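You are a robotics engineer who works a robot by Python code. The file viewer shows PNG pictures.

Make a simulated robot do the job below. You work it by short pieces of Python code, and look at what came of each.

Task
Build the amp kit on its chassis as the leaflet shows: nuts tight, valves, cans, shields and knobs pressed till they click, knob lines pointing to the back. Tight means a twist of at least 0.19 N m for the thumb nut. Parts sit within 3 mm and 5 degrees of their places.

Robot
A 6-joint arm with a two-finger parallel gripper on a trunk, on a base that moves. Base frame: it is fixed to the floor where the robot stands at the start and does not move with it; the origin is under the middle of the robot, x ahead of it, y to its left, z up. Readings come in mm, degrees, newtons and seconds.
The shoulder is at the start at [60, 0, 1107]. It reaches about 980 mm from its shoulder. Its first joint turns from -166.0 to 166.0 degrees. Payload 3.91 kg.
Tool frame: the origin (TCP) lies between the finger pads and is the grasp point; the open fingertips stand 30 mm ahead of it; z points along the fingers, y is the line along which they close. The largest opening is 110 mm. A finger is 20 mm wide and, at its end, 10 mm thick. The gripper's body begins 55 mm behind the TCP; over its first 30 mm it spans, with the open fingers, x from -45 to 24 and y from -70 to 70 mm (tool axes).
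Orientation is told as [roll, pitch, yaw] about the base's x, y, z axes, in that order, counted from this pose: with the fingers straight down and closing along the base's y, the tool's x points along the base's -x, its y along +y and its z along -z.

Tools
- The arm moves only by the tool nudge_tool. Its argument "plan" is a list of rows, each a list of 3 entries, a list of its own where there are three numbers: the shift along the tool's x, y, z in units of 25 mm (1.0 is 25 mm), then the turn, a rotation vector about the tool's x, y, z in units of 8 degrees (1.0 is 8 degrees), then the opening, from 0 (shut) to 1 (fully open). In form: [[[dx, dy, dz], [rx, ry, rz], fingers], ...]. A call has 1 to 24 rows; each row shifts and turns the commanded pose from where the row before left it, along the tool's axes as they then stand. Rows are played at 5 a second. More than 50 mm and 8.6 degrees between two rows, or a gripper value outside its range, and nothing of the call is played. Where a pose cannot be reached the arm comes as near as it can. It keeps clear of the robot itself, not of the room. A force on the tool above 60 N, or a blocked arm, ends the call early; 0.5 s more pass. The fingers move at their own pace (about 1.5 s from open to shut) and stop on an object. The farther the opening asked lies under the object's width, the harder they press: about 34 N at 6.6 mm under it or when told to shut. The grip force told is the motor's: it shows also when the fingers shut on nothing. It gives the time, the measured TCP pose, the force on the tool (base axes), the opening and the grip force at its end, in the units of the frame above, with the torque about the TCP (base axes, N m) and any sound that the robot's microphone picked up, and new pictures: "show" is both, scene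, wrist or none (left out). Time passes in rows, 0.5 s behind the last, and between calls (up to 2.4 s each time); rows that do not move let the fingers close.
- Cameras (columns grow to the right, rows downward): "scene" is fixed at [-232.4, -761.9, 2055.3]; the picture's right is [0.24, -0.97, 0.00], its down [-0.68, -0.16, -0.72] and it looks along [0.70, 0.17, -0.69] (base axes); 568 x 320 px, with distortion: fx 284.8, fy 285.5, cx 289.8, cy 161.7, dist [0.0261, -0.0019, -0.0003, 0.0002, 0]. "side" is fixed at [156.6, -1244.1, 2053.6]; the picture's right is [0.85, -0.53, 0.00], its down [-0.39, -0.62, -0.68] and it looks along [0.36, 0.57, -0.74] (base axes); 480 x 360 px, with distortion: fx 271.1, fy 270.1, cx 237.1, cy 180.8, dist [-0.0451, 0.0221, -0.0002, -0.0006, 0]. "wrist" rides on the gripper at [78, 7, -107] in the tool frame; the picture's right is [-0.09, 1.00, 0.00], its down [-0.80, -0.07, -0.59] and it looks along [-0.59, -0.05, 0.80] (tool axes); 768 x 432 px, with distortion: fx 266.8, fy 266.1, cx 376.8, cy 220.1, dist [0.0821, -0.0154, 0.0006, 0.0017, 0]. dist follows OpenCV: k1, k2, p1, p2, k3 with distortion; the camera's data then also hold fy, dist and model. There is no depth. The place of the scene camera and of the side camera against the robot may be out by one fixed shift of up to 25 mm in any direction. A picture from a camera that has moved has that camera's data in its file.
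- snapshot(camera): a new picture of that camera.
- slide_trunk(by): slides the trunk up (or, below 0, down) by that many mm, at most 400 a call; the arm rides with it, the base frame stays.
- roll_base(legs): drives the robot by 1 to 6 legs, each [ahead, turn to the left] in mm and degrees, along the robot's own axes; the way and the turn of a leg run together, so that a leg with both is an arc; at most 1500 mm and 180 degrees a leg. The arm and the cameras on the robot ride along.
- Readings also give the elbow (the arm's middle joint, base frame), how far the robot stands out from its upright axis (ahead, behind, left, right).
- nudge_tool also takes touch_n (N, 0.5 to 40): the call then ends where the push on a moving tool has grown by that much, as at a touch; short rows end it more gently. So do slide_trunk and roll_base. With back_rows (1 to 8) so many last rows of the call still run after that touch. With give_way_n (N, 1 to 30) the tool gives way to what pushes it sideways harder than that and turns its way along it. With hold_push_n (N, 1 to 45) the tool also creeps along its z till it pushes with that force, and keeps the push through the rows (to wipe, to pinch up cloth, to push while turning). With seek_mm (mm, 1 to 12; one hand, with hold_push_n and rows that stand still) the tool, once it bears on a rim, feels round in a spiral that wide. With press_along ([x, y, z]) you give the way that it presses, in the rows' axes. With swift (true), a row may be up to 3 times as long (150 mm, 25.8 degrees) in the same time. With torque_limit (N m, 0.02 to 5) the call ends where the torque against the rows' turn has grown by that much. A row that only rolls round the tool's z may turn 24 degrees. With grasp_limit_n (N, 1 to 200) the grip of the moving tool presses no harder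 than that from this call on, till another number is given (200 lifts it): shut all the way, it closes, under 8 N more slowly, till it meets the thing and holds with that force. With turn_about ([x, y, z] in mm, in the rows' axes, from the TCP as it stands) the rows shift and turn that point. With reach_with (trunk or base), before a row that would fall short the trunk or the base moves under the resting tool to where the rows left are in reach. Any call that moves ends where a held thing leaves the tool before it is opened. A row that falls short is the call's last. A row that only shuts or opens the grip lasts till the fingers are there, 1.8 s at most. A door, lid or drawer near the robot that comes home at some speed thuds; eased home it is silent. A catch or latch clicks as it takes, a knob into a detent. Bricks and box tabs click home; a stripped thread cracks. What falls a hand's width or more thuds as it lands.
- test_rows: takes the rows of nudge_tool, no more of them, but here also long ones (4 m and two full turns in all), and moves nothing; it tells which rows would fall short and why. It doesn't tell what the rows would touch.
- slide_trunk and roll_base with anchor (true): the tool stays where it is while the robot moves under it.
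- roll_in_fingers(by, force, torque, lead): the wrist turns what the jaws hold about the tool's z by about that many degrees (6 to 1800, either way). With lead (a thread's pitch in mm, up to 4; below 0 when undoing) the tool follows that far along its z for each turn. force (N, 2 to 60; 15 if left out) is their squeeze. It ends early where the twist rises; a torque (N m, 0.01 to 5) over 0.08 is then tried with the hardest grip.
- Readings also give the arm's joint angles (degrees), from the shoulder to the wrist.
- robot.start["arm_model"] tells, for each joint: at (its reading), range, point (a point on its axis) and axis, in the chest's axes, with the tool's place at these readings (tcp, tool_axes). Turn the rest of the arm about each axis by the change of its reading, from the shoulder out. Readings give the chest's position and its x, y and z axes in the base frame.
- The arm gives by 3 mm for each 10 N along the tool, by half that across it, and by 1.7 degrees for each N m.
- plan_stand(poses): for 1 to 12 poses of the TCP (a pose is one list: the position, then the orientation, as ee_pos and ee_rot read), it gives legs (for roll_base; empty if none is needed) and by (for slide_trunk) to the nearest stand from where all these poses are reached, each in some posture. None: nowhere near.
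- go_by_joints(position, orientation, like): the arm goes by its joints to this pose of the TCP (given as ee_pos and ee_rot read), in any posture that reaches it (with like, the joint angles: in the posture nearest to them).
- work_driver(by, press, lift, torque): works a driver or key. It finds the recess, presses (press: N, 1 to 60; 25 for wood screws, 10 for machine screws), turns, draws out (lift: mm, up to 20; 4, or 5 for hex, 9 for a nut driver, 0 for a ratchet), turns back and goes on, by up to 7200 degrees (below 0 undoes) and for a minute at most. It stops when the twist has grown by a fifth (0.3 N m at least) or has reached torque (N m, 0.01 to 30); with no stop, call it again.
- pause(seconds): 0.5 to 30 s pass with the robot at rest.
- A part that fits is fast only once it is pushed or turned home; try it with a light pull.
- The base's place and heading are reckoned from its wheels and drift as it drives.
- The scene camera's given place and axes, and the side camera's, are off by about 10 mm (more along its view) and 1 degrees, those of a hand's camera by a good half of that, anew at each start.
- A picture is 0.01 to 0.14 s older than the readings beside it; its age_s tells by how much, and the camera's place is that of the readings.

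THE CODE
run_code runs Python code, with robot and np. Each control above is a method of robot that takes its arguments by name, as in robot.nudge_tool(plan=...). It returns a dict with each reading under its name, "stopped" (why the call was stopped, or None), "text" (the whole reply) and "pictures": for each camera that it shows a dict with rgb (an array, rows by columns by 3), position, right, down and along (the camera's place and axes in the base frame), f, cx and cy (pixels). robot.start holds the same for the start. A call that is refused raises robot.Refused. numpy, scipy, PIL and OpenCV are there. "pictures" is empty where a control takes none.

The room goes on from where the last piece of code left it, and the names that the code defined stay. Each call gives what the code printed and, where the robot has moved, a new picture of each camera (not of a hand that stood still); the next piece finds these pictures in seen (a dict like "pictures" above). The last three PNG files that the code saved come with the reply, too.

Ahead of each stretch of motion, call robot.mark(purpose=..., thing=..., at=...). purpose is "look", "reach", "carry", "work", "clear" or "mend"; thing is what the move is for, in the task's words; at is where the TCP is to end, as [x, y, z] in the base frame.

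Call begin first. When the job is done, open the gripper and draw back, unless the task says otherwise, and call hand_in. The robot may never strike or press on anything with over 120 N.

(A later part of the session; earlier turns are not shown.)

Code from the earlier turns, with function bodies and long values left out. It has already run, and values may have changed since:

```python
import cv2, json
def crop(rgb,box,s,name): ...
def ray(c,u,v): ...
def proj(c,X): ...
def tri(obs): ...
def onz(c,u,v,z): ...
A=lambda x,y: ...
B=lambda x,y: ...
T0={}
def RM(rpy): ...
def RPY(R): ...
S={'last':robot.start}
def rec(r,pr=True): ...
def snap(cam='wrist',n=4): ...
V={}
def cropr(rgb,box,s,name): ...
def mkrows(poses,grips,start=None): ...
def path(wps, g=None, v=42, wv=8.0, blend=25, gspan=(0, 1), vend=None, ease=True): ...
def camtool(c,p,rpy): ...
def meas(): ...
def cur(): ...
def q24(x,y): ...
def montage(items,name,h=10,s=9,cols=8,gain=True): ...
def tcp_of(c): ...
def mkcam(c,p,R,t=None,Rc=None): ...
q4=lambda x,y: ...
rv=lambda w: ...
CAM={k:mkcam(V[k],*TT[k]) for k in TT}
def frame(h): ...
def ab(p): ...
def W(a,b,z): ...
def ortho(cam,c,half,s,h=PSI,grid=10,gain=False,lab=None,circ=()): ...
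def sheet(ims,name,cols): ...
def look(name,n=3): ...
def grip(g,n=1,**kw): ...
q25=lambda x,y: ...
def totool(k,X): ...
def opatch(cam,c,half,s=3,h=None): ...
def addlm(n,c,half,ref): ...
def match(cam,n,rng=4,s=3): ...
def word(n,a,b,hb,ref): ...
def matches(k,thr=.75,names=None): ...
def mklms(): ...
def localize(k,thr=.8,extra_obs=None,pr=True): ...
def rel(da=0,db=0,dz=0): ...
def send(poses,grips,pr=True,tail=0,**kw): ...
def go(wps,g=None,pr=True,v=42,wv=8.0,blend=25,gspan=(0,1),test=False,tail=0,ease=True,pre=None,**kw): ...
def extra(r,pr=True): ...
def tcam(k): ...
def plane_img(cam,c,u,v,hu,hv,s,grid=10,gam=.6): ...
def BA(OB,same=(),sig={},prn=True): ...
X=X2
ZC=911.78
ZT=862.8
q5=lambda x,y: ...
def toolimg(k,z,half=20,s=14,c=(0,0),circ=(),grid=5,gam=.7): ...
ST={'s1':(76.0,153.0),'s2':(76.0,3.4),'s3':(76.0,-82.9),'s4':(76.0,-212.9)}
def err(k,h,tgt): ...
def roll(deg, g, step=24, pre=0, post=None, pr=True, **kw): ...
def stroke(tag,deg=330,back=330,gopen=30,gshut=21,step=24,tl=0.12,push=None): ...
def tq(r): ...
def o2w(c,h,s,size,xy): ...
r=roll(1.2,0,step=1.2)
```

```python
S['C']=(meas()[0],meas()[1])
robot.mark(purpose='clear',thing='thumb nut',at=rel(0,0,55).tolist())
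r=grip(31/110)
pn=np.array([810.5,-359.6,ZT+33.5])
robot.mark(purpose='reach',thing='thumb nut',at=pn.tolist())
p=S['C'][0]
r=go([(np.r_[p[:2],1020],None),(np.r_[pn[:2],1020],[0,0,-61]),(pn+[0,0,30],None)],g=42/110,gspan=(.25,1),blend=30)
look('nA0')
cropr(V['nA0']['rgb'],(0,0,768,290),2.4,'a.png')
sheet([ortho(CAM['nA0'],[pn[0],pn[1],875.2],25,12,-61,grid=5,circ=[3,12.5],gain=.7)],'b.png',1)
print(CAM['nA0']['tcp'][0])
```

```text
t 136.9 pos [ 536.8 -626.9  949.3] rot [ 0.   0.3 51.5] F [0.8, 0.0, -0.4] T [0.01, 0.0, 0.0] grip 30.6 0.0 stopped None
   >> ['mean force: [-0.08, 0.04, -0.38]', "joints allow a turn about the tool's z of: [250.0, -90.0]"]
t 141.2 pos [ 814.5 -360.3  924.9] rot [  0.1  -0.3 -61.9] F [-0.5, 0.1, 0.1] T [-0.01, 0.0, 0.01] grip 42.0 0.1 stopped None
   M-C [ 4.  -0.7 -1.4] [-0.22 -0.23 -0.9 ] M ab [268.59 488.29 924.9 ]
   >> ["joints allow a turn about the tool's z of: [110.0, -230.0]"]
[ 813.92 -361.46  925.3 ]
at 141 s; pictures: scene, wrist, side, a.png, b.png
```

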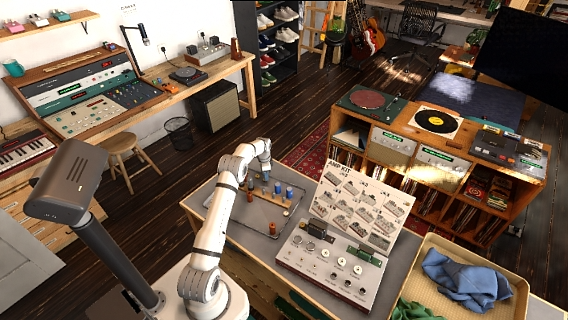

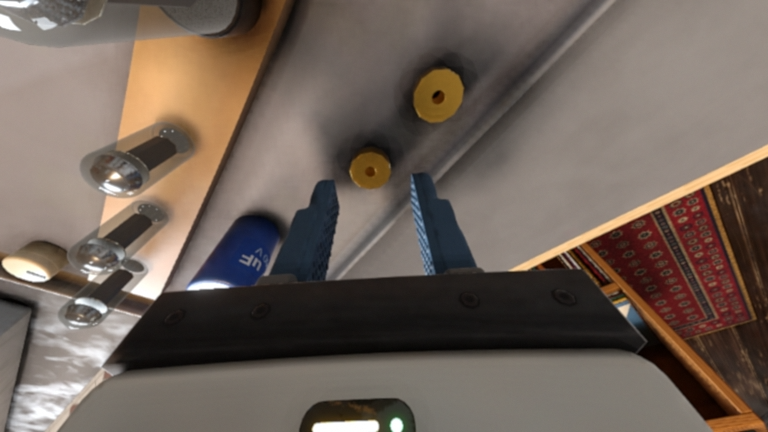

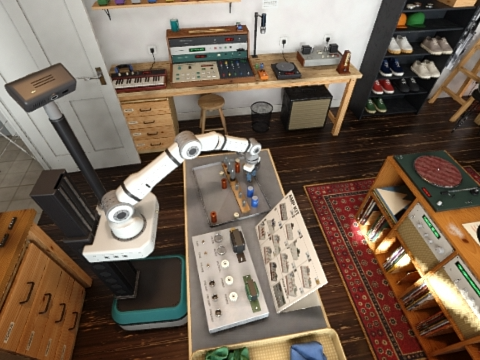

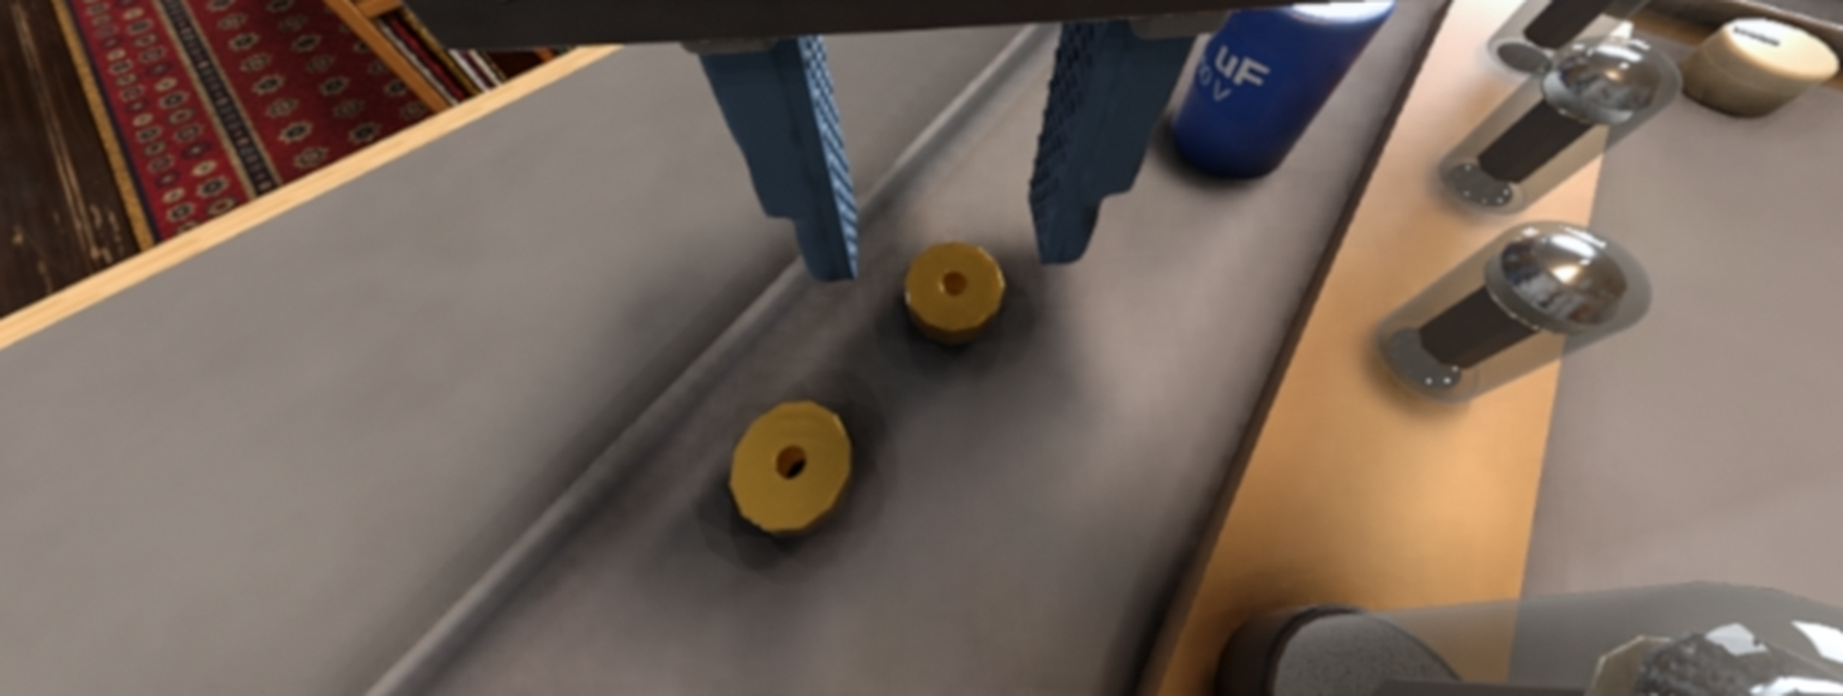

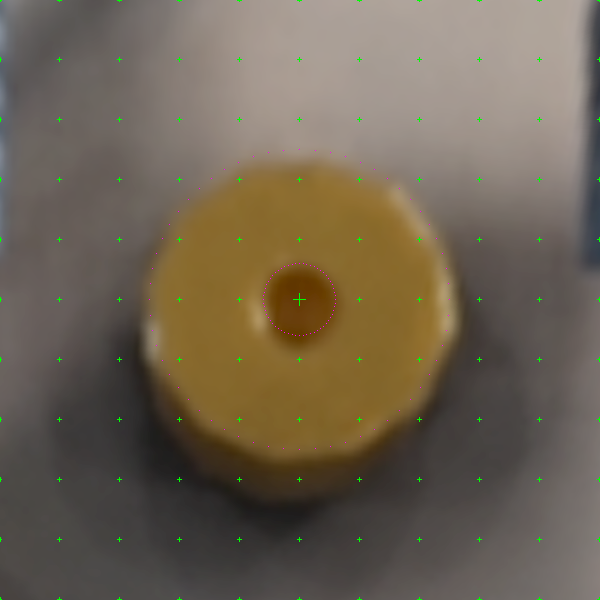

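```python
def rebase(k):
    p,R=CAM[k]['tcp'];S['C']=(p.copy(),R.copy());y=RPY(R)[2];S['yaw']=S['yaw_t']=y+360*round((S['yaw']-y)/360)
def orgb(cam,c,half,s,h):
    return np.array(ortho(cam,c,half,s,h,grid=0)).astype(float)
def nut_center(cam,guess,z=875.2,h=-61):
    c=np.array([guess[0],guess[1],z]);a,b=frame(h);s=8
    im=orgb(cam,c,20,s,h);g=cv2.GaussianBlur(im[...,1],(0,0),2)
    n=im.shape[0];yy,xx=np.mgrid[-60:61,-60:61]/s;rr=np.hypot(xx,yy)
    K=(rr<2.9)/(rr<2.9).sum()-((rr>4.2)&(rr<7))/((rr>4.2)&(rr<7)).sum()
    m=cv2.filter2D(g,-1,K);k=10*s;m0=m[k:-k,k:-k];i,j=np.unravel_index(m0.argmin(),m0.shape);i+=k;j+=k
    return c+(n/2-.5-i)/s*a+(n/2-.5-j)/s*b,m0.min()
nA,sc_=nut_center(CAM['nA0'],pn);nB,_=nut_center(CAM['nA0'],[827,-306.7]);print(nA,nB,sc_)
def pick_nut(k,pos,yaw,tag):
    rebase(k);tg=np.r_[pos[:2],ZT+33.5]
    r=go([(tg+[0,0,14],[0,0,yaw]),(tg,None)],g=36/110,v=14,blend=4,pr=False)
    r=grip(0);c=look(tag);q,_=nut_center(c,pos,h=yaw);h=totool(tag,q);print('nut in tool',h);return h
hn=pick_nut('nA0',nA,-61,'nA1')
def carry_nut(st,tag,yaw=-61):
    p=S['C'][0];tg=W(*ST[st],990)
    robot.mark(purpose='carry',thing='thumb nut',at=W(*ST[st],954).tolist())
    r=go([(np.r_[p[:2],1048],None),(np.r_[tg[:2],1048],[0,0,yaw]),(tg,None)],blend=25)
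    look(tag);localize(tag)
    sheet([toolimg(tag,hn[2],circ=[3.2,12.5],s=10)]+[ortho(CAM[tag],W(*ST[st],z),20,10,grid=5,circ=[3],gain=.6) for z in (ZC+2,ZC+18.5)],'b.png',3)
carry_nut('s2','nA2')
```

```text
[ 810.01 -359.37  875.2 ] [ 826.44 -306.08  875.2 ] -35.997825564203744
t 142.9 pos [ 809.3 -361.4  895.6] rot [  0.2  -0.3 -60.7] F [-0.8, 0.2, 0.3] T [0.0, 0.01, -0.03] grip 24.3 34.0 stopped None
   >> ['mean force: [0.14, -0.13, -0.1]', "joints allow a turn about the tool's z of: [110.0, -230.0]"]
nut in tool [ 1.53 -0.49 20.23]
t 147.2 pos [ 495.5 -774.7  993.3] rot [ -0.2  -0.1 -60.5] F [-0.2, -0.1, -0.8] T [0.01, -0.01, -0.05] grip 24.3 33.8 stopped None
   M-C [ 1.22 -2.49  3.3 ] [-0.18  0.13  0.5 ] M ab [ 77.87   1.35 993.3 ]
   >> ["joints allow a turn about the tool's z of: [160.0, -180.0]"]
loc nA2 16 lm ['rect', 'pow1', 'pow2', 'RECTR', 'POW1L', 'POW1R', 'POW2L', 'POW2R', 'PRE1R', 'PRE2L', 'PRE2R', 'PRE3L', 'PRE3R', 'rectb', 'pow1b', 'pow2b'] dx [-0.32  0.78 -0.87  0.02 -0.05 -0.15] rms px 0.07 
   TCP ab [ 77.66   1.56 992.28] [ -0.04  -0.15 -60.62]  C ab [ 76.    3.4 990. ]
at 147 s; pictures: scene, wrist, side, b.png
```

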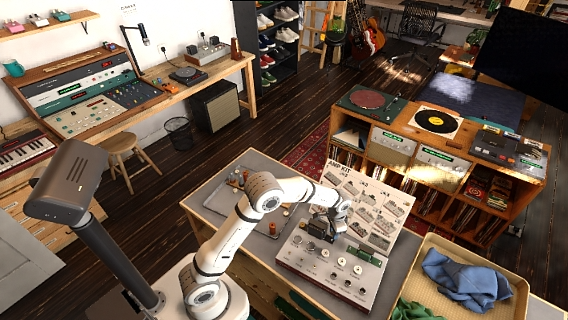

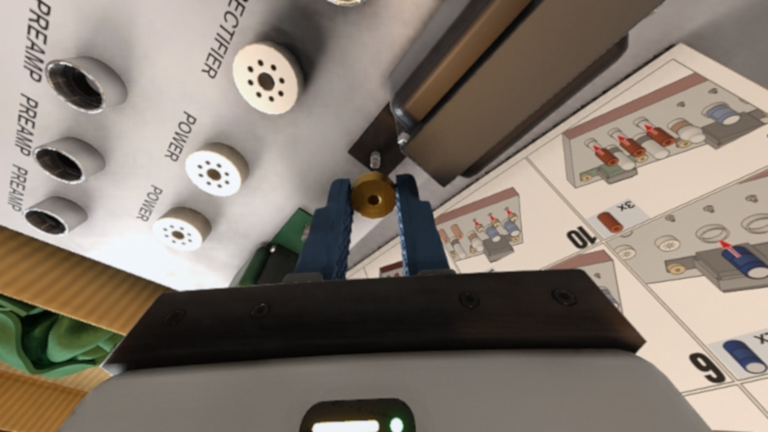

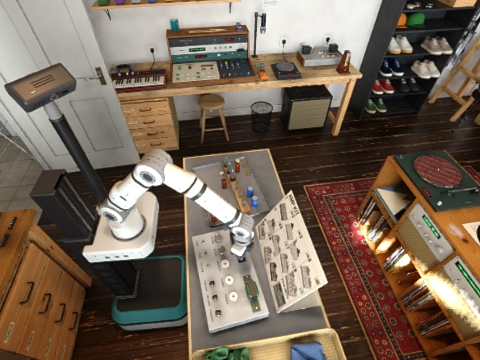

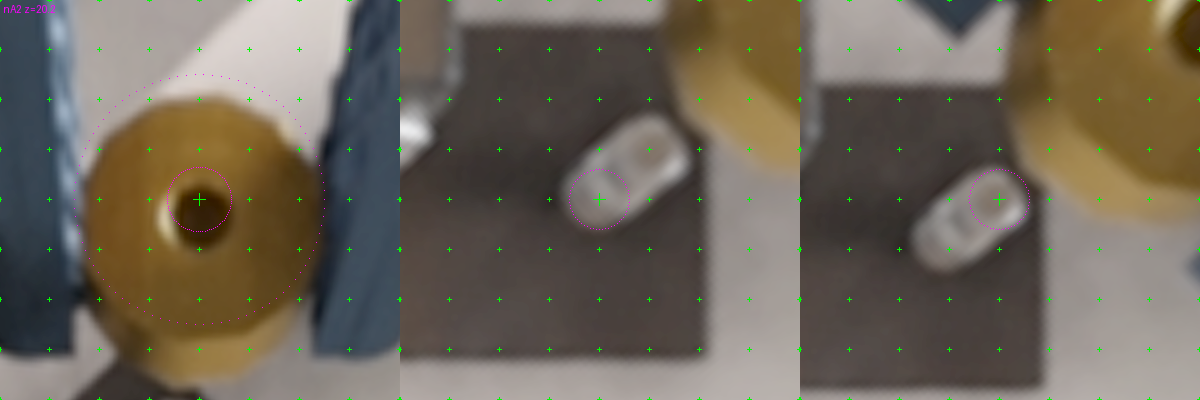

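```python
ST['s2']=(76.2,3.7)
def set_nut(k,st,hb,yaw=-61):
    rebase(k);R=RM([0,0,yaw]);tg=W(*ST[st],934.5)-R@hb
    r=go([(tg,[0,0,yaw])],v=12,pr=False)
    look(k+'a');localize(k+'a',pr=False);e,z=err(k+'a',hb,ST[st])
    if np.linalg.norm(e)>0.7:
        r=go([(rel(e[0],e[1],-0.5),None)],pr=False);look(k+'a');localize(k+'a',pr=False);e,z=err(k+'a',hb,ST[st])
    r=go([(rel(e[0],e[1],-1),None),(rel(e[0],e[1],-18),None)],v=3,ease=False,blend=0,touch_n=4)
    look(k+'b');localize(k+'b',pr=False);e,z=err(k+'b',hb,ST[st]);return z
hb=np.array([1.7,-0.2,hn[2]+12.3])
z=set_nut('nA2','s2',hb)
sheet([toolimg('nA2b',hn[2],circ=[3.2,12.5],s=10)],'b.png',1)
```

```text
part at [ 75.73   4.09 933.49] err [ 0.47 -0.39]
t 149.3 pos [ 495.4 -773.4  963.9] rot [ -0.2  -0.1 -61.1] F [-0.3, 1.0, -1.1] T [0.01, 0.0, -0.01] grip 24.3 34.2 stopped stopped in row 3: the force on the tool changed by as much as was asked; the commanded pose now lies on the row's line, as far along as the tool got
   M-C [-0.49  0.47  0.  ] [-0.18  0.13 -0.1 ] M ab [ 77.41   2.57 963.9 ]
   >> ["joints allow a turn about the tool's z of: [150.0, -180.0]"]
   part at [ 76.32   3.79 931.07] err [-0.12 -0.09]
at 149 s; pictures: scene, wrist, side, b.png
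```

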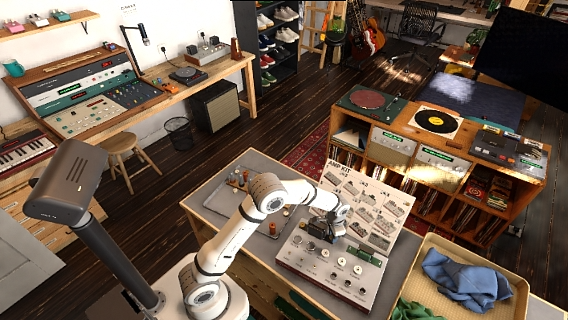

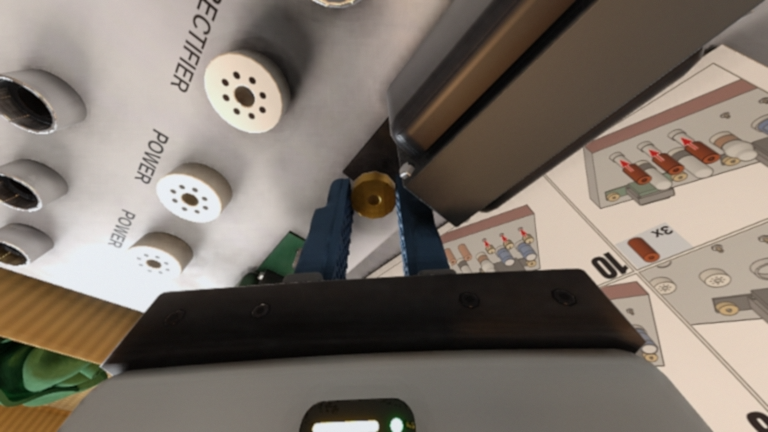

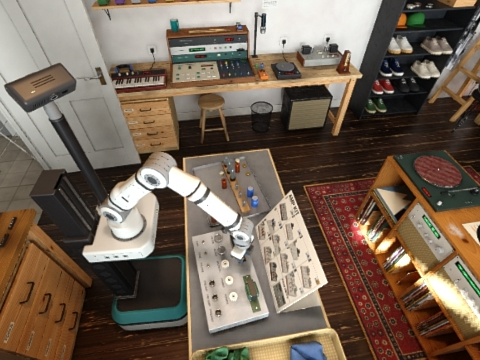

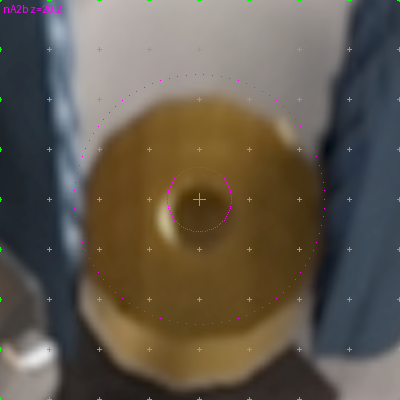

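```python
def seek(n=6,mm=2,rows=2):
    r=rec(robot.nudge_tool(plan=[[[0,0,0],[0,0,0],S['g']]]*rows,hold_push_n=n,seek_mm=mm));extra(r);S['C']=meas();return r
r=seek(5,2)
look('nA3');localize('nA3',pr=False);e,z=err('nA3',hb,ST['s2'])
sheet([toolimg('nA3',hn[2],circ=[3.2,12.5],s=10)],'b.png',1)
```

```text
t 154.5 pos [ 495.4 -774.   953. ] rot [  0.1   0.  -61.7] F [2.5, 0.7, -0.1] T [0.02, -0.1, 0.0] grip 24.2 34.1 stopped stopped in row 2: it sank and bears again, or is held from two sides; the commanded pose is now the measured one
   >> ['mean force: [-0.47, -0.01, 3.3]', "joints allow a turn about the tool's z of: [150.0, -180.0]", 'the tool went since the first touch: [-0.1, -0.1, -0.1]']
   part at [ 75.85   4.09 920.11] err [ 0.35 -0.39]
at 155 s; pictures: scene, wrist, side, b.png
```

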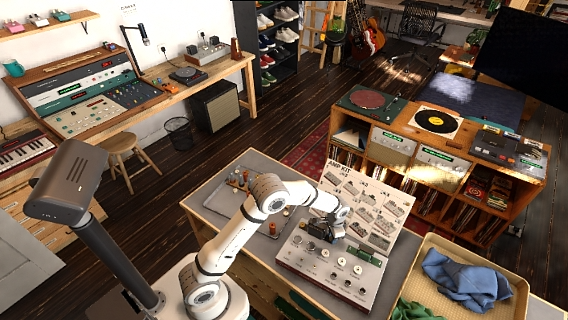

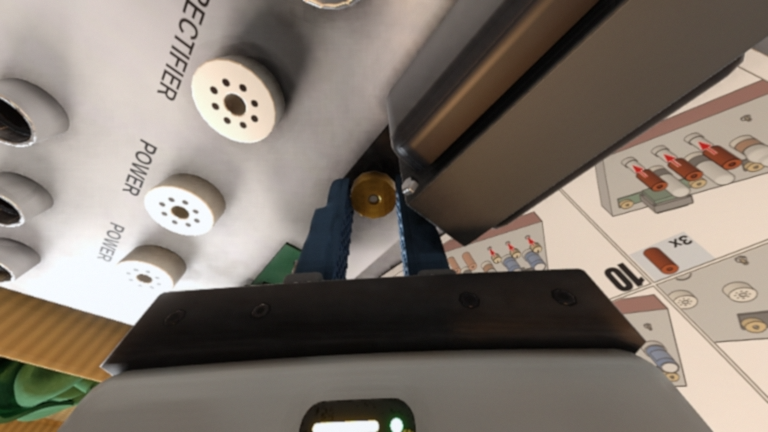

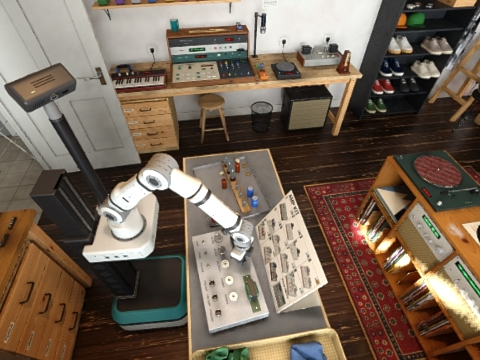

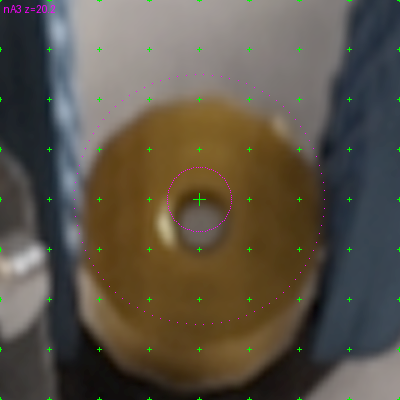

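```python
robot.mark(purpose='work',thing='thumb nut',at=rel(0,0,-5).tolist())
def first_stroke(deg,h):
    n=int(np.ceil(deg/8.3));r=rec(robot.nudge_tool(plan=[[[0,0,0],[0,0,deg/n/8],0]]*n,hold_push_n=5,turn_about=[float(h[0]),float(h[1]),0],torque_limit=0.2));extra(r)
    S['C']=meas();y=r['ee_rot'][2];S['yaw']=S['yaw_t']=y+360*round((S['yaw']-deg-y)/360);return r
r=first_stroke(94,hb)
look('nA4')
R=S['C'][1];d=R@np.array([hb[0],hb[1],0])
r=go([(S['C'][0]+d,[0,0,S['yaw']])],g=29.5/110,v=10,tail=1)
r=roll(-100,29.5/110)
look('nA5');localize('nA5',pr=True)
sheet([toolimg(k,20.5,circ=[3.2,12.5],s=10) for k in ('nA4','nA5')],'b.png',2)
```

```text
t 157.3 pos [ 492.9 -772.   953.4] rot [   0.     0.3 -155.2] F [3.0, 1.3, 2.3] T [0.05, 0.0, 0.03] grip 24.2 33.8 stopped None
   >> ["joints allow a turn about the tool's z of: [60.0, -280.0]"]
t 158.3 pos [ 492.8 -772.2  950.6] rot [  -0.1   -0.1 -155.7] F [0.1, 0.3, -0.3] T [-0.01, -0.02, -0.03] grip 29.4 0.1 stopped None
   M-C [-1.56 -1.09 -2.81] [ 0.05  0.13 -0.5 ] M ab [ 74.58   2.99 950.6 ]
   >> ["joints allow a turn about the tool's z of: [60.0, -280.0]"]
t 159.8 pos [ 494.5 -772.3  950.9] rot [ -0.2   0.  -55.3] F [-0.4, -0.2, -0.1] T [0.03, 0.01, 0.0] grip 29.4 0.1 stopped None
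   yaw -55.2 j7 8.1 M ab [ 76.24   3.37 950.9 ]
   >> ["joints allow a turn about the tool's z of: [160.0, -180.0]"]
loc nA5 9 lm ['rect', 'pow1', 'RECTR', 'POW1L', 'POW1R', 'POW2L', 'POW2R', 'rectb', 'pow1b'] dx [-0.23  0.73 -0.22  0.04 -0.   -0.03] rms px 0.07 
   TCP ab [ 75.78   3.26 951.16] [ -0.15  -0.   -55.32]  C ab [ 75.77   4.48 953.41]
at 160 s; pictures: scene, wrist, side, b.png
```

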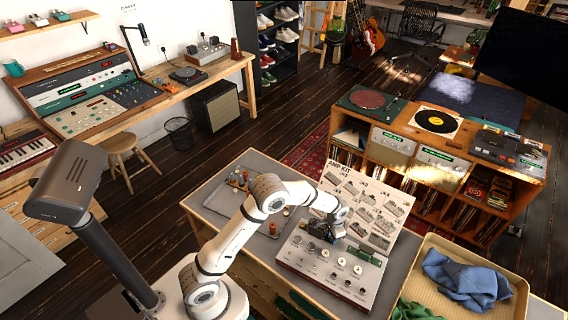

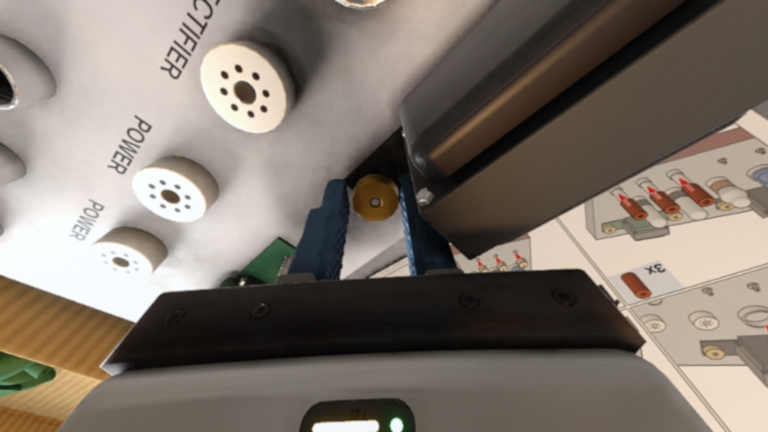

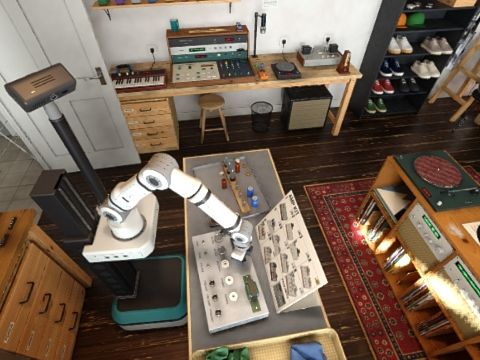

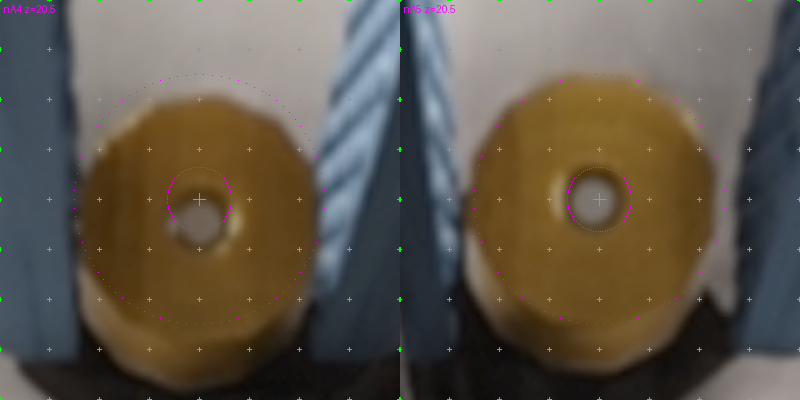

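```python
def fwd(deg,g=20.5,step=24,tl=0.14,push=None):
    kw={'hold_push_n':push} if push else {}
    r=roll(deg,g/110,pre=1,step=step,torque_limit=tl,pr=False,**kw)
    print('t',r['time'],'M',ab(meas()[0]),'F',r['contact_force'],'Tz',tq(r),'grip',r['grip_width'],r['finger_force'],'yaw',round(S['yaw'],1),r['stopped'], [l for l in r['text'].split('\n') if 'sound' in l or 'heard' in l]);return r
def back(deg,g=29.5): return roll(-deg,g/110,pre=1,pr=False)
r=fwd(100,g=0,step=20,push=4)
for i in range(3):
    back(100);r=fwd(100,g=0,step=20,push=4)
    if r['stopped']: break
look('nA6')
sheet([toolimg(k,20.5,circ=[3.2,12.5],s=10) for k in ('nA6',)],'b.png',1)
```

```text
t 162.3 M [ 75.81   3.77 950.4 ] F [-0.3, 1.4, 3.9] Tz 0.03 grip 24.2 34.3 yaw -155.2 None []
t 166.7 M [ 75.82   4.08 948.7 ] F [-0.4, 2.2, 3.2] Tz 0.03 grip 23.6 33.9 yaw -155.2 None []
t 171.3 M [ 75.75   3.96 947.1 ] F [-0.1, 3.3, 1.0] Tz -0.02 grip 22.8 33.6 yaw -142.0 stopped in row 6: the torque grew by the amount asked; the commanded pose is now the measured one []
at 171 s; pictures: scene, wrist, side, b.png
```

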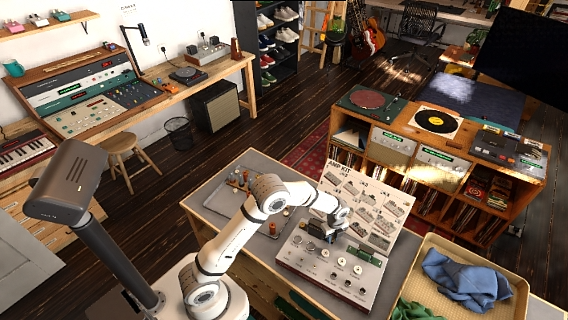

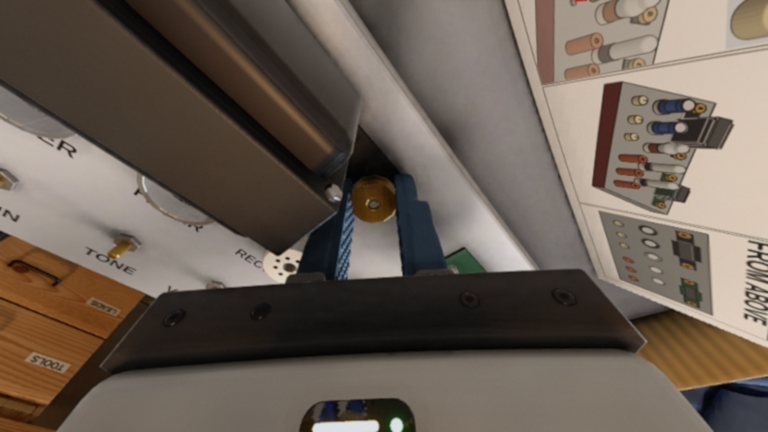

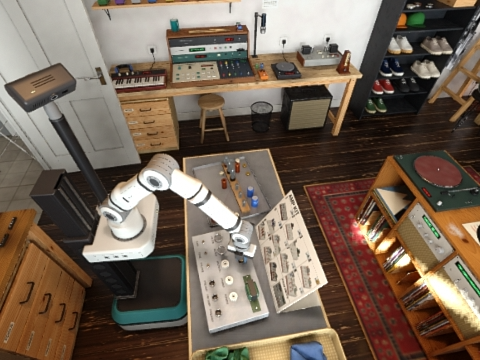

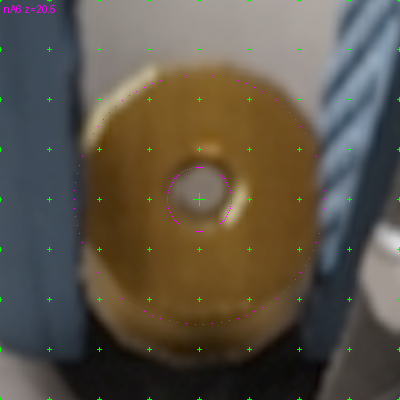

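```python
def run_down(y0,y1,maxn,g=21.5,gopen=29.5,step=20):
    for i in range(maxn):
        if S['yaw']<y1+25: back(y0-S['yaw'],gopen)
        r=fwd(S['yaw']-y1,g=g,step=step,tl=0.14)
        if r['stopped']: return r
    return r
r=run_down(-55,-155,7)
look('nA7')
sheet([toolimg(k,20.5,circ=[3.2,12.5],s=10) for k in ('nA7',)],'b.png',1)
```

```text
t 175.6 M [ 75.79   3.14 947.  ] F [-0.7, 3.4, 1.3] Tz 0.04 grip 23.3 9.0 yaw -155.0 None []
t 179.8 M [ 76.14   3.34 948.6 ] F [2.3, 4.5, 0.3] Tz 0.02 grip 23.4 10.5 yaw -155.0 None []
t 184.2 M [ 75.52   3.68 948.4 ] F [-0.3, 3.6, 0.6] Tz 0.01 grip 23.2 9.9 yaw -155.0 None []
t 188.1 M [ 75.71   3.74 948.4 ] F [-1.1, 4.1, 1.4] Tz 0.02 grip 23.3 10.1 yaw -155.0 None []
t 191.8 M [ 75.73   3.33 947.9 ] F [-0.1, 3.9, 0.5] Tz 0.03 grip 23.2 9.3 yaw -155.0 None []
t 196.4 M [ 74.05   3.36 948.  ] F [-4.0, -1.4, 1.1] Tz 0.06 grip 23.4 10.2 yaw -155.0 None []
t 200.4 M [ 74.66   2.71 947.1 ] F [0.0, 0.4, 1.1] Tz 0.04 grip 23.5 10.0 yaw -155.0 None []
at 200 s; pictures: scene, wrist, side, b.png
```

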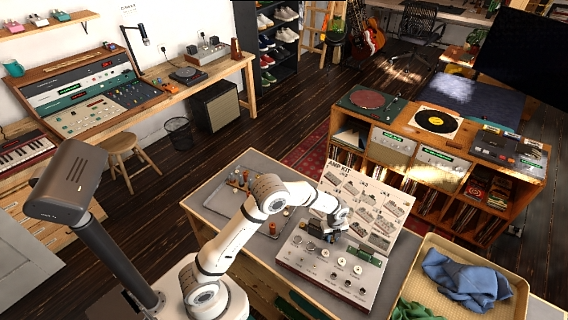

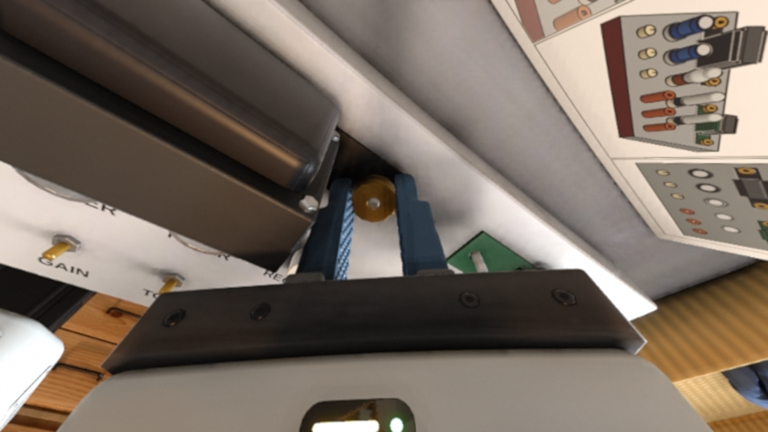

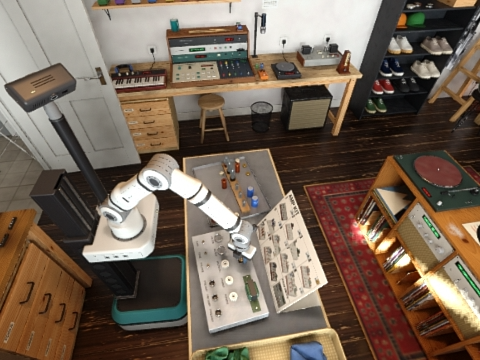

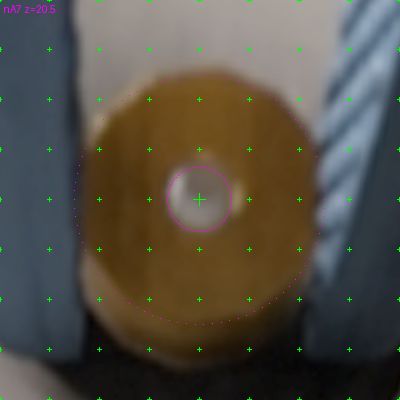

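```python
def tighten(y1,target=0.265,y0=-55,gopen=29.5):
    S['C']=meas()
    if S['yaw']<y1+8: back(40,gopen)
    r=roll(2,0,pre=1,step=1,pr=False);ts=[tq(r)]
    for i in range(14):
        est=ts[-1] if len(ts)<2 else (ts[-1]+ts[-2]+0.014*last)/2
        if est>=target and ts[-1]>=target-0.02: break
        if i>=2 and max(ts[-2:])<0.075: print('not seated',ts);return False
        if S['yaw']<y1-6: back(40,gopen);roll(1,0,pre=1,step=1,pr=False)
        last=float(np.clip((target+0.015-max(est,0.1))/0.014*0.7,1.5,6))
        r=roll(last,0,step=1.5,pr=False);ts.append(tq(r));extra(r,'sound' in r['text'] or 'crack' in r['text'])
    print('twist',ts,'yaw',S['yaw'],'M',ab(meas()[0]));return ts[-1]>=target-0.02
r=run_down(-55,-155,10)
if r['stopped']: ok=tighten(-155)
look('nA8')
sheet([toolimg(k,20.5,circ=[3.2,12.5],s=10) for k in ('nA8',)],'b.png',1)
```

```text
t 203.9 M [ 75.52   3.68 948.  ] F [-0.6, 0.4, 1.1] Tz -0.02 grip 23.3 9.8 yaw -155.0 None []
t 208.4 M [ 76.03   3.   948.1 ] F [-0.2, 4.1, 3.3] Tz 0.01 grip 23.4 10.3 yaw -155.0 None []
t 212.9 M [ 74.75   3.46 947.9 ] F [-0.9, 1.9, 1.2] Tz -0.01 grip 23.5 9.9 yaw -155.0 None []
t 216.7 M [ 74.04   4.5  947.8 ] F [-0.5, 3.4, 1.0] Tz 0.02 grip 23.4 10.2 yaw -155.0 None []
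t 220.5 M [ 75.08   1.99 948.8 ] F [-2.1, -1.9, 0.0] Tz -0.08 grip 23.3 9.6 yaw -132.2 stopped in row 6: the torque grew by the amount asked; the commanded pose is now the measured one []
twist [0.19, 0.22, 0.28] yaw -140.875 M [ 75.06   2.41 948.8 ]
at 223 s; pictures: scene, wrist, side, b.png
```

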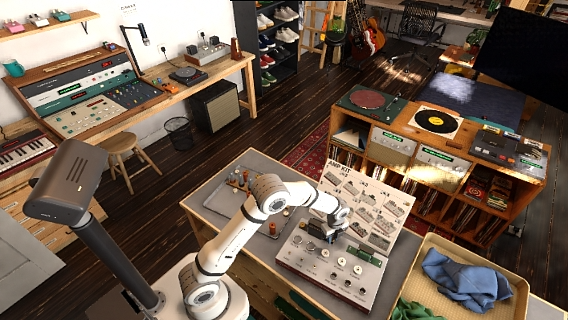

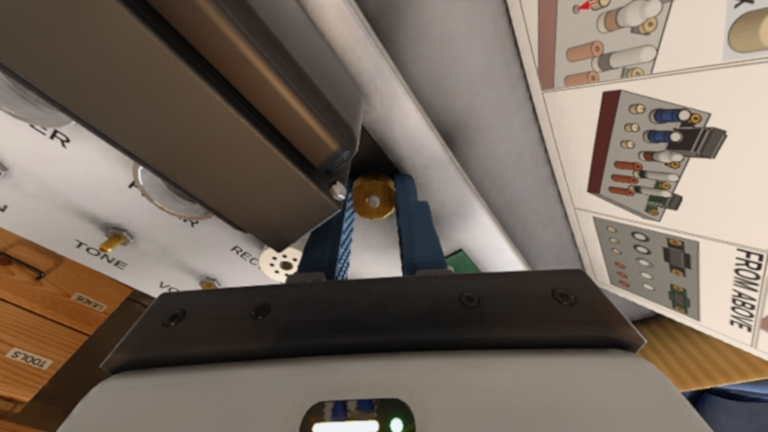

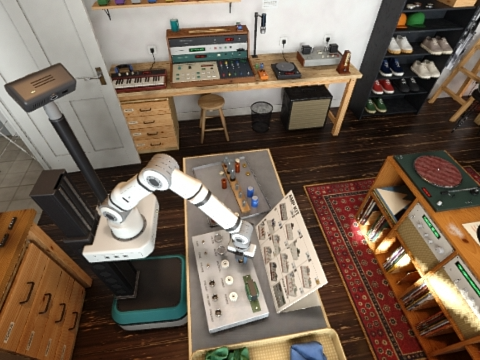

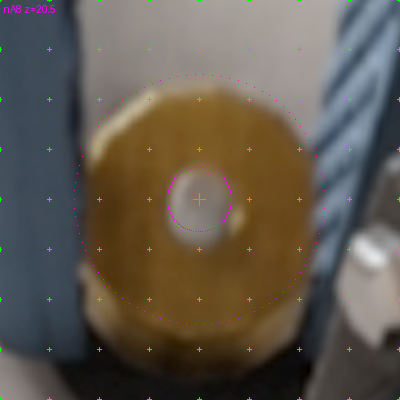

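```python
def leave_nut_to(pos,tag,yaw=-61):
    S['C']=meas()
    robot.mark(purpose='clear',thing='thumb nut',at=rel(0,0,70).tolist())
    r=grip(30/110)
    pn=np.r_[pos[:2],ZT+33.5]
    robot.mark(purpose='reach',thing='thumb nut',at=pn.tolist())
    p=S['C'][0]
    r=go([(np.r_[p[:2],1050],None),(np.r_[pn[:2],1050],[0,0,yaw]),(pn+[0,0,30],None)],g=42/110,gspan=(.25,1),blend=25)
    look(tag);q,s_=nut_center(CAM[tag],pn,h=yaw);print('nut',q,s_);return q
nB=leave_nut_to(nB,'nB0')
cropr(V['nB0']['rgb'],(0,0,768,290),1.8,'a.png')
```

```text
t 223.8 pos [ 493.2 -773.   948.7] rot [  -0.2    0.2 -140.8] F [0.3, 0.2, 0.1] T [-0.02, 0.0, 0.02] grip 29.8 0.2 stopped None
   >> ['mean force: [-0.3, 0.05, 0.45]', "joints allow a turn about the tool's z of: [80.0, -260.0]"]
t 228.5 pos [ 832.6 -310.1  926.5] rot [ -0.1   0.2 -61.7] F [0.0, 0.1, 0.5] T [0.0, -0.01, -0.04] grip 41.7 0.0 stopped None
   M-C [ 6.16 -4.02  0.2 ] [ 0.13  0.18 -0.7 ] M ab [271.96 541.55 926.5 ]
   >> ["joints allow a turn about the tool's z of: [100.0, -230.0]"]
nut [ 826.43 -306.44  875.2 ] -22.929083377365636
at 228 s; pictures: scene, wrist, side, a.png
```

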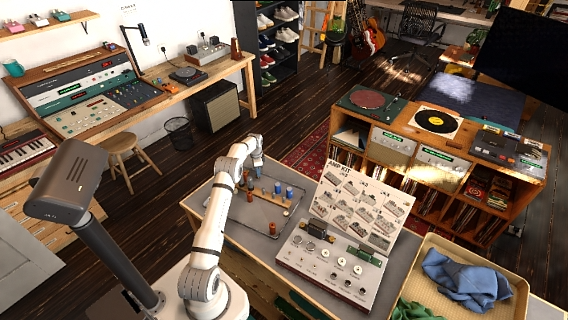

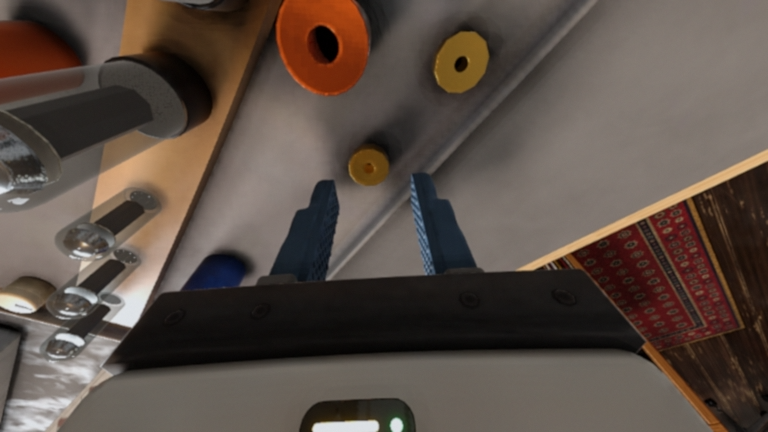

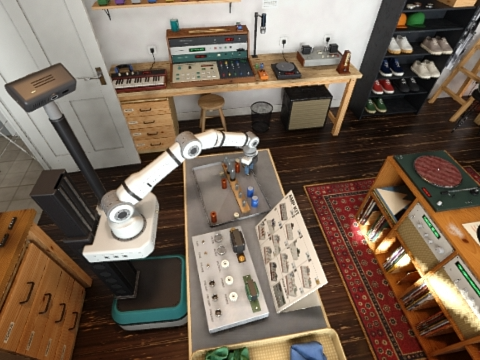

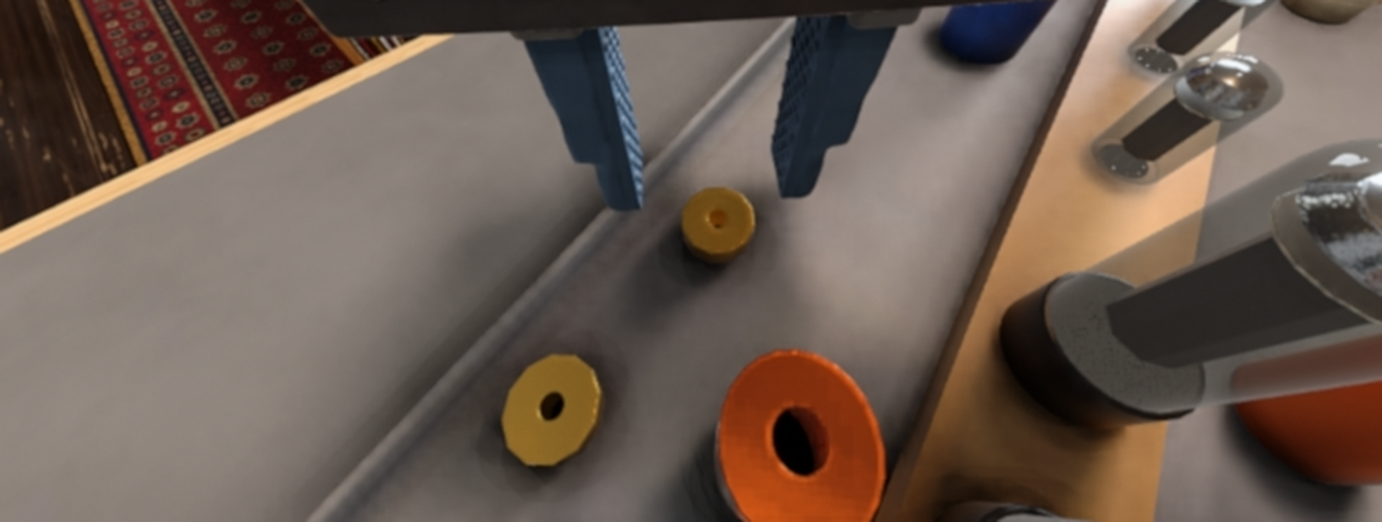

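```python
nC,_=nut_center(CAM['nB0'],[847.5,-238]);print(nC)
hn=pick_nut('nB0',nB,-61,'nB1')
carry_nut('s3','nB2')
```

```text
[ 847.23 -237.65  875.2 ]
t 230.7 pos [ 827.7 -307.1  897.7] rot [ -0.1  -0.2 -61.2] F [0.1, 1.6, 0.5] T [-0.01, -0.01, -0.02] grip 23.6 34.4 stopped None
   >> ['mean force: [0.08, 0.19, 0.09]', "joints allow a turn about the tool's z of: [100.0, -230.0]"]
nut in tool [-6.25 -5.31 22.67]
t 235.6 pos [ 470.4 -853.9  988.5] rot [  0.1  -0.2 -61.2] F [0.5, -0.3, -0.9] T [-0.01, 0.0, 0.04] grip 23.6 34.2 stopped None
   M-C [ 0.2   1.18 -1.5 ] [-0.13 -0.18 -0.2 ] M ab [ 75.86 -81.71 988.5 ]
   >> ["joints allow a turn about the tool's z of: [160.0, -180.0]"]
loc nB2 9 lm ['pow1', 'pow2', 'POW1R', 'POW2L', 'POW2R', 'PRE3L', 'PRE3R', 'pow1b', 'pow2b'] dx [-0.42 -0.05  0.23  0.07 -0.05 -0.03] rms px 0.08 
   TCP ab [ 75.69 -82.52 988.86] [  0.14  -0.24 -61.12]  C ab [ 76.  -82.9 990. ]
at 236 s; pictures: scene, wrist, side, b.png
```

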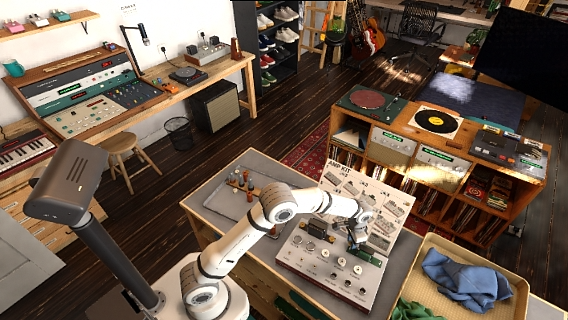

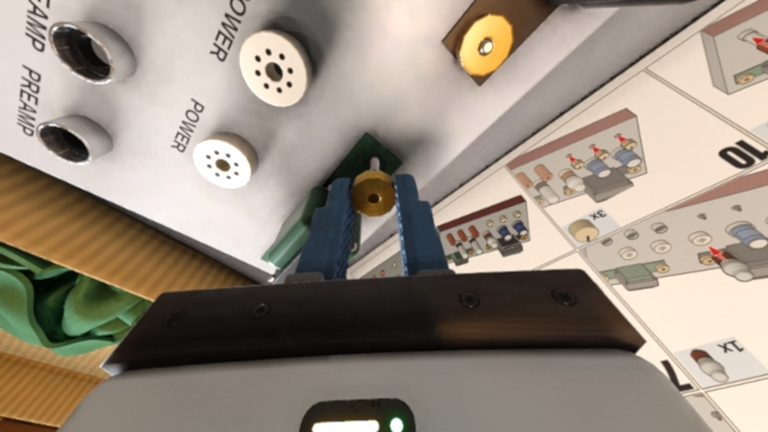

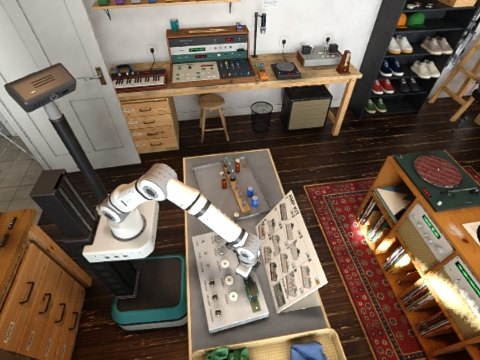

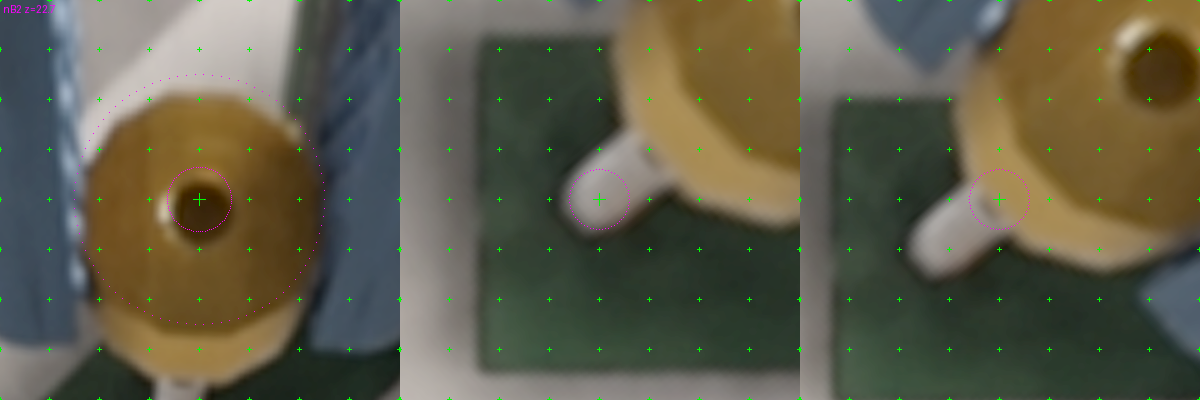

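```python
ST['s3']=(75.9,-82.5)
def set_nut(k,st,hb,yaw=-61):
    rebase(k);R=RM([0,0,yaw]);tg=W(*ST[st],934.5)-R@hb
    r=go([(tg,[0,0,yaw])],v=12,pr=False)
    look(k+'a');localize(k+'a',pr=False);e,z=err(k+'a',hb,ST[st])
    if np.linalg.norm(e)>0.8:
        r=go([(rel(e[0],e[1],-0.5),None)],pr=False);look(k+'a');localize(k+'a',pr=False);e,z=err(k+'a',hb,ST[st])
    r=go([(rel(e[0],e[1],-1),None),(rel(e[0],e[1],-19),None)],v=3,ease=False,blend=0,touch_n=7)
    look(k+'b');localize(k+'b',pr=False);e,z=err(k+'b',hb,ST[st]);return z
hb=np.array([1.2,-0.2,22.67+12.3])
z=set_nut('nB2','s3',hb)
sheet([toolimg('nB2b',hn[2],circ=[3.2,12.5],s=10)],'b.png',1)
```

```text
part at [ 75.94 -81.12 935.07] err [-0.04 -1.38]
   part at [ 75.43 -82.95 934.47] err [0.47 0.45]
t 239.0 pos [ 471.4 -854.7  954.5] rot [  0.1  -0.3 -61.2] F [0.1, 0.6, 0.7] T [-0.01, 0.05, -0.09] grip 23.5 34.3 stopped stopped in row 7: the force on the tool changed by as much as was asked; the commanded pose now lies on the row's line, as far along as the tool got
   M-C [0.27 1.93 0.  ] [-0.21 -0.23 -0.2 ] M ab [ 77.04 -82.2  954.5 ]
   >> ["joints allow a turn about the tool's z of: [160.0, -180.0]"]
   part at [ 75.92 -82.48 920.04] err [-0.02 -0.02]
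at 239 s; pictures: scene, wrist, side, b.png
```

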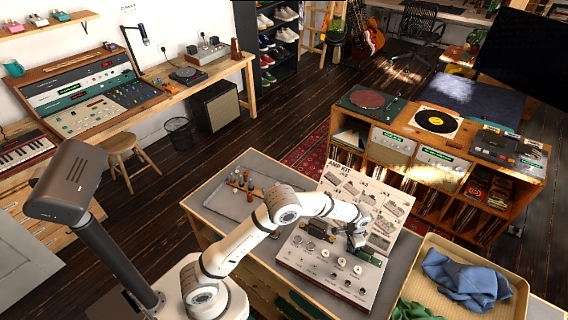

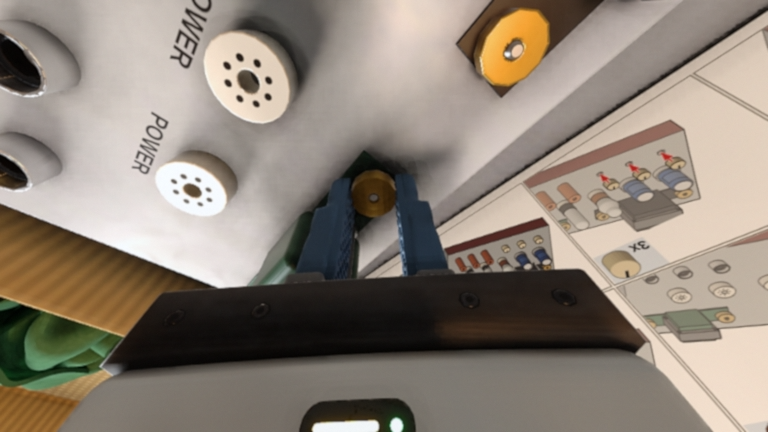

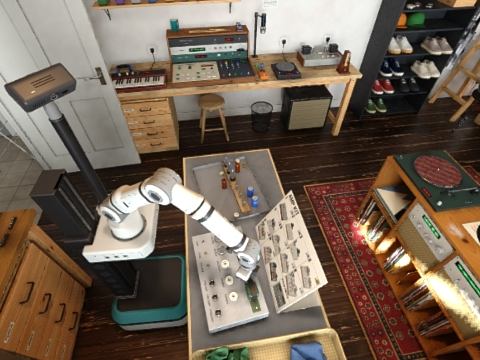

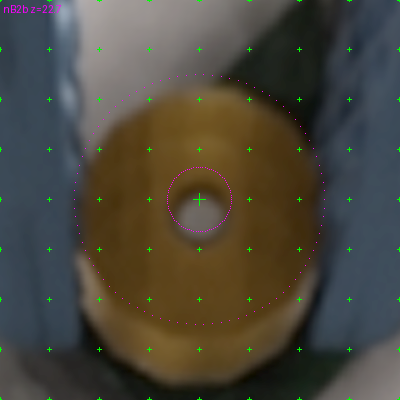

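```python
robot.mark(purpose='work',thing='thumb nut',at=rel(0,0,-6).tolist())
def start_thread(st,hb,tag,y0=-55):
    r=first_stroke(94,hb)
    R=S['C'][1];d=R@np.array([hb[0],hb[1],0])
    r=go([(S['C'][0]+d,[0,0,S['yaw']])],g=29.5/110,v=10,tail=1,pr=False)
    r=roll(S['yaw']-y0,29.5/110,pr=False)
    look(tag);localize(tag,pr=False);e,z=err(tag,[0,0,0],ST[st])
    if np.linalg.norm(e)>0.7: go([(rel(e[0],e[1],0),None)],pr=False)
start_thread('s3',hb,'nB3')
r=fwd(100,g=0,step=20,push=4,tl=0.2)
for i in range(2):
    if r['stopped']: break
    back(100);r=fwd(100,g=0,step=20,push=4,tl=0.2)
look('nB4')
r=run_down(-55,-155,6)
look('nB5')
sheet([toolimg(k,20.5,circ=[3.2,12.5],s=10) for k in ('nB3','nB4','nB5')],'b.png',3)
```

```text
t 241.8 pos [ 469.  -856.2  954.6] rot [   0.     0.1 -154.8] F [-0.2, 1.2, 4.7] T [0.02, 0.01, 0.06] grip 22.9 33.9 stopped None
   >> ["joints allow a turn about the tool's z of: [70.0, -270.0]"]
   part at [ 76.18 -83.4  952.89] err [-0.28  0.9 ]
t 246.8 M [ 75.86 -81.71 952.1 ] F [-0.7, 0.3, 2.3] Tz 0.02 grip 24.2 34.1 yaw -155.0 None []
t 251.5 M [ 75.72 -81.96 951.  ] F [0.8, 0.6, 5.9] Tz 0.02 grip 24.5 34.3 yaw -155.0 None []
t 256.2 M [ 76.92 -82.13 947.3 ] F [0.9, 0.4, 3.1] Tz 0.05 grip 24.0 33.9 yaw -155.0 None []
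t 260.3 M [ 77.41 -81.68 947.3 ] F [-0.5, -0.4, 3.9] Tz 0.02 grip 23.3 9.5 yaw -155.0 None []
t 263.8 M [ 76.93 -81.82 947.4 ] F [-0.2, 0.4, 0.9] Tz 0.06 grip 23.2 10.2 yaw -95.5 stopped in row 5: the torque grew by the amount asked; the commanded pose is now the measured one []
at 264 s; pictures: scene, wrist, side, b.png
```

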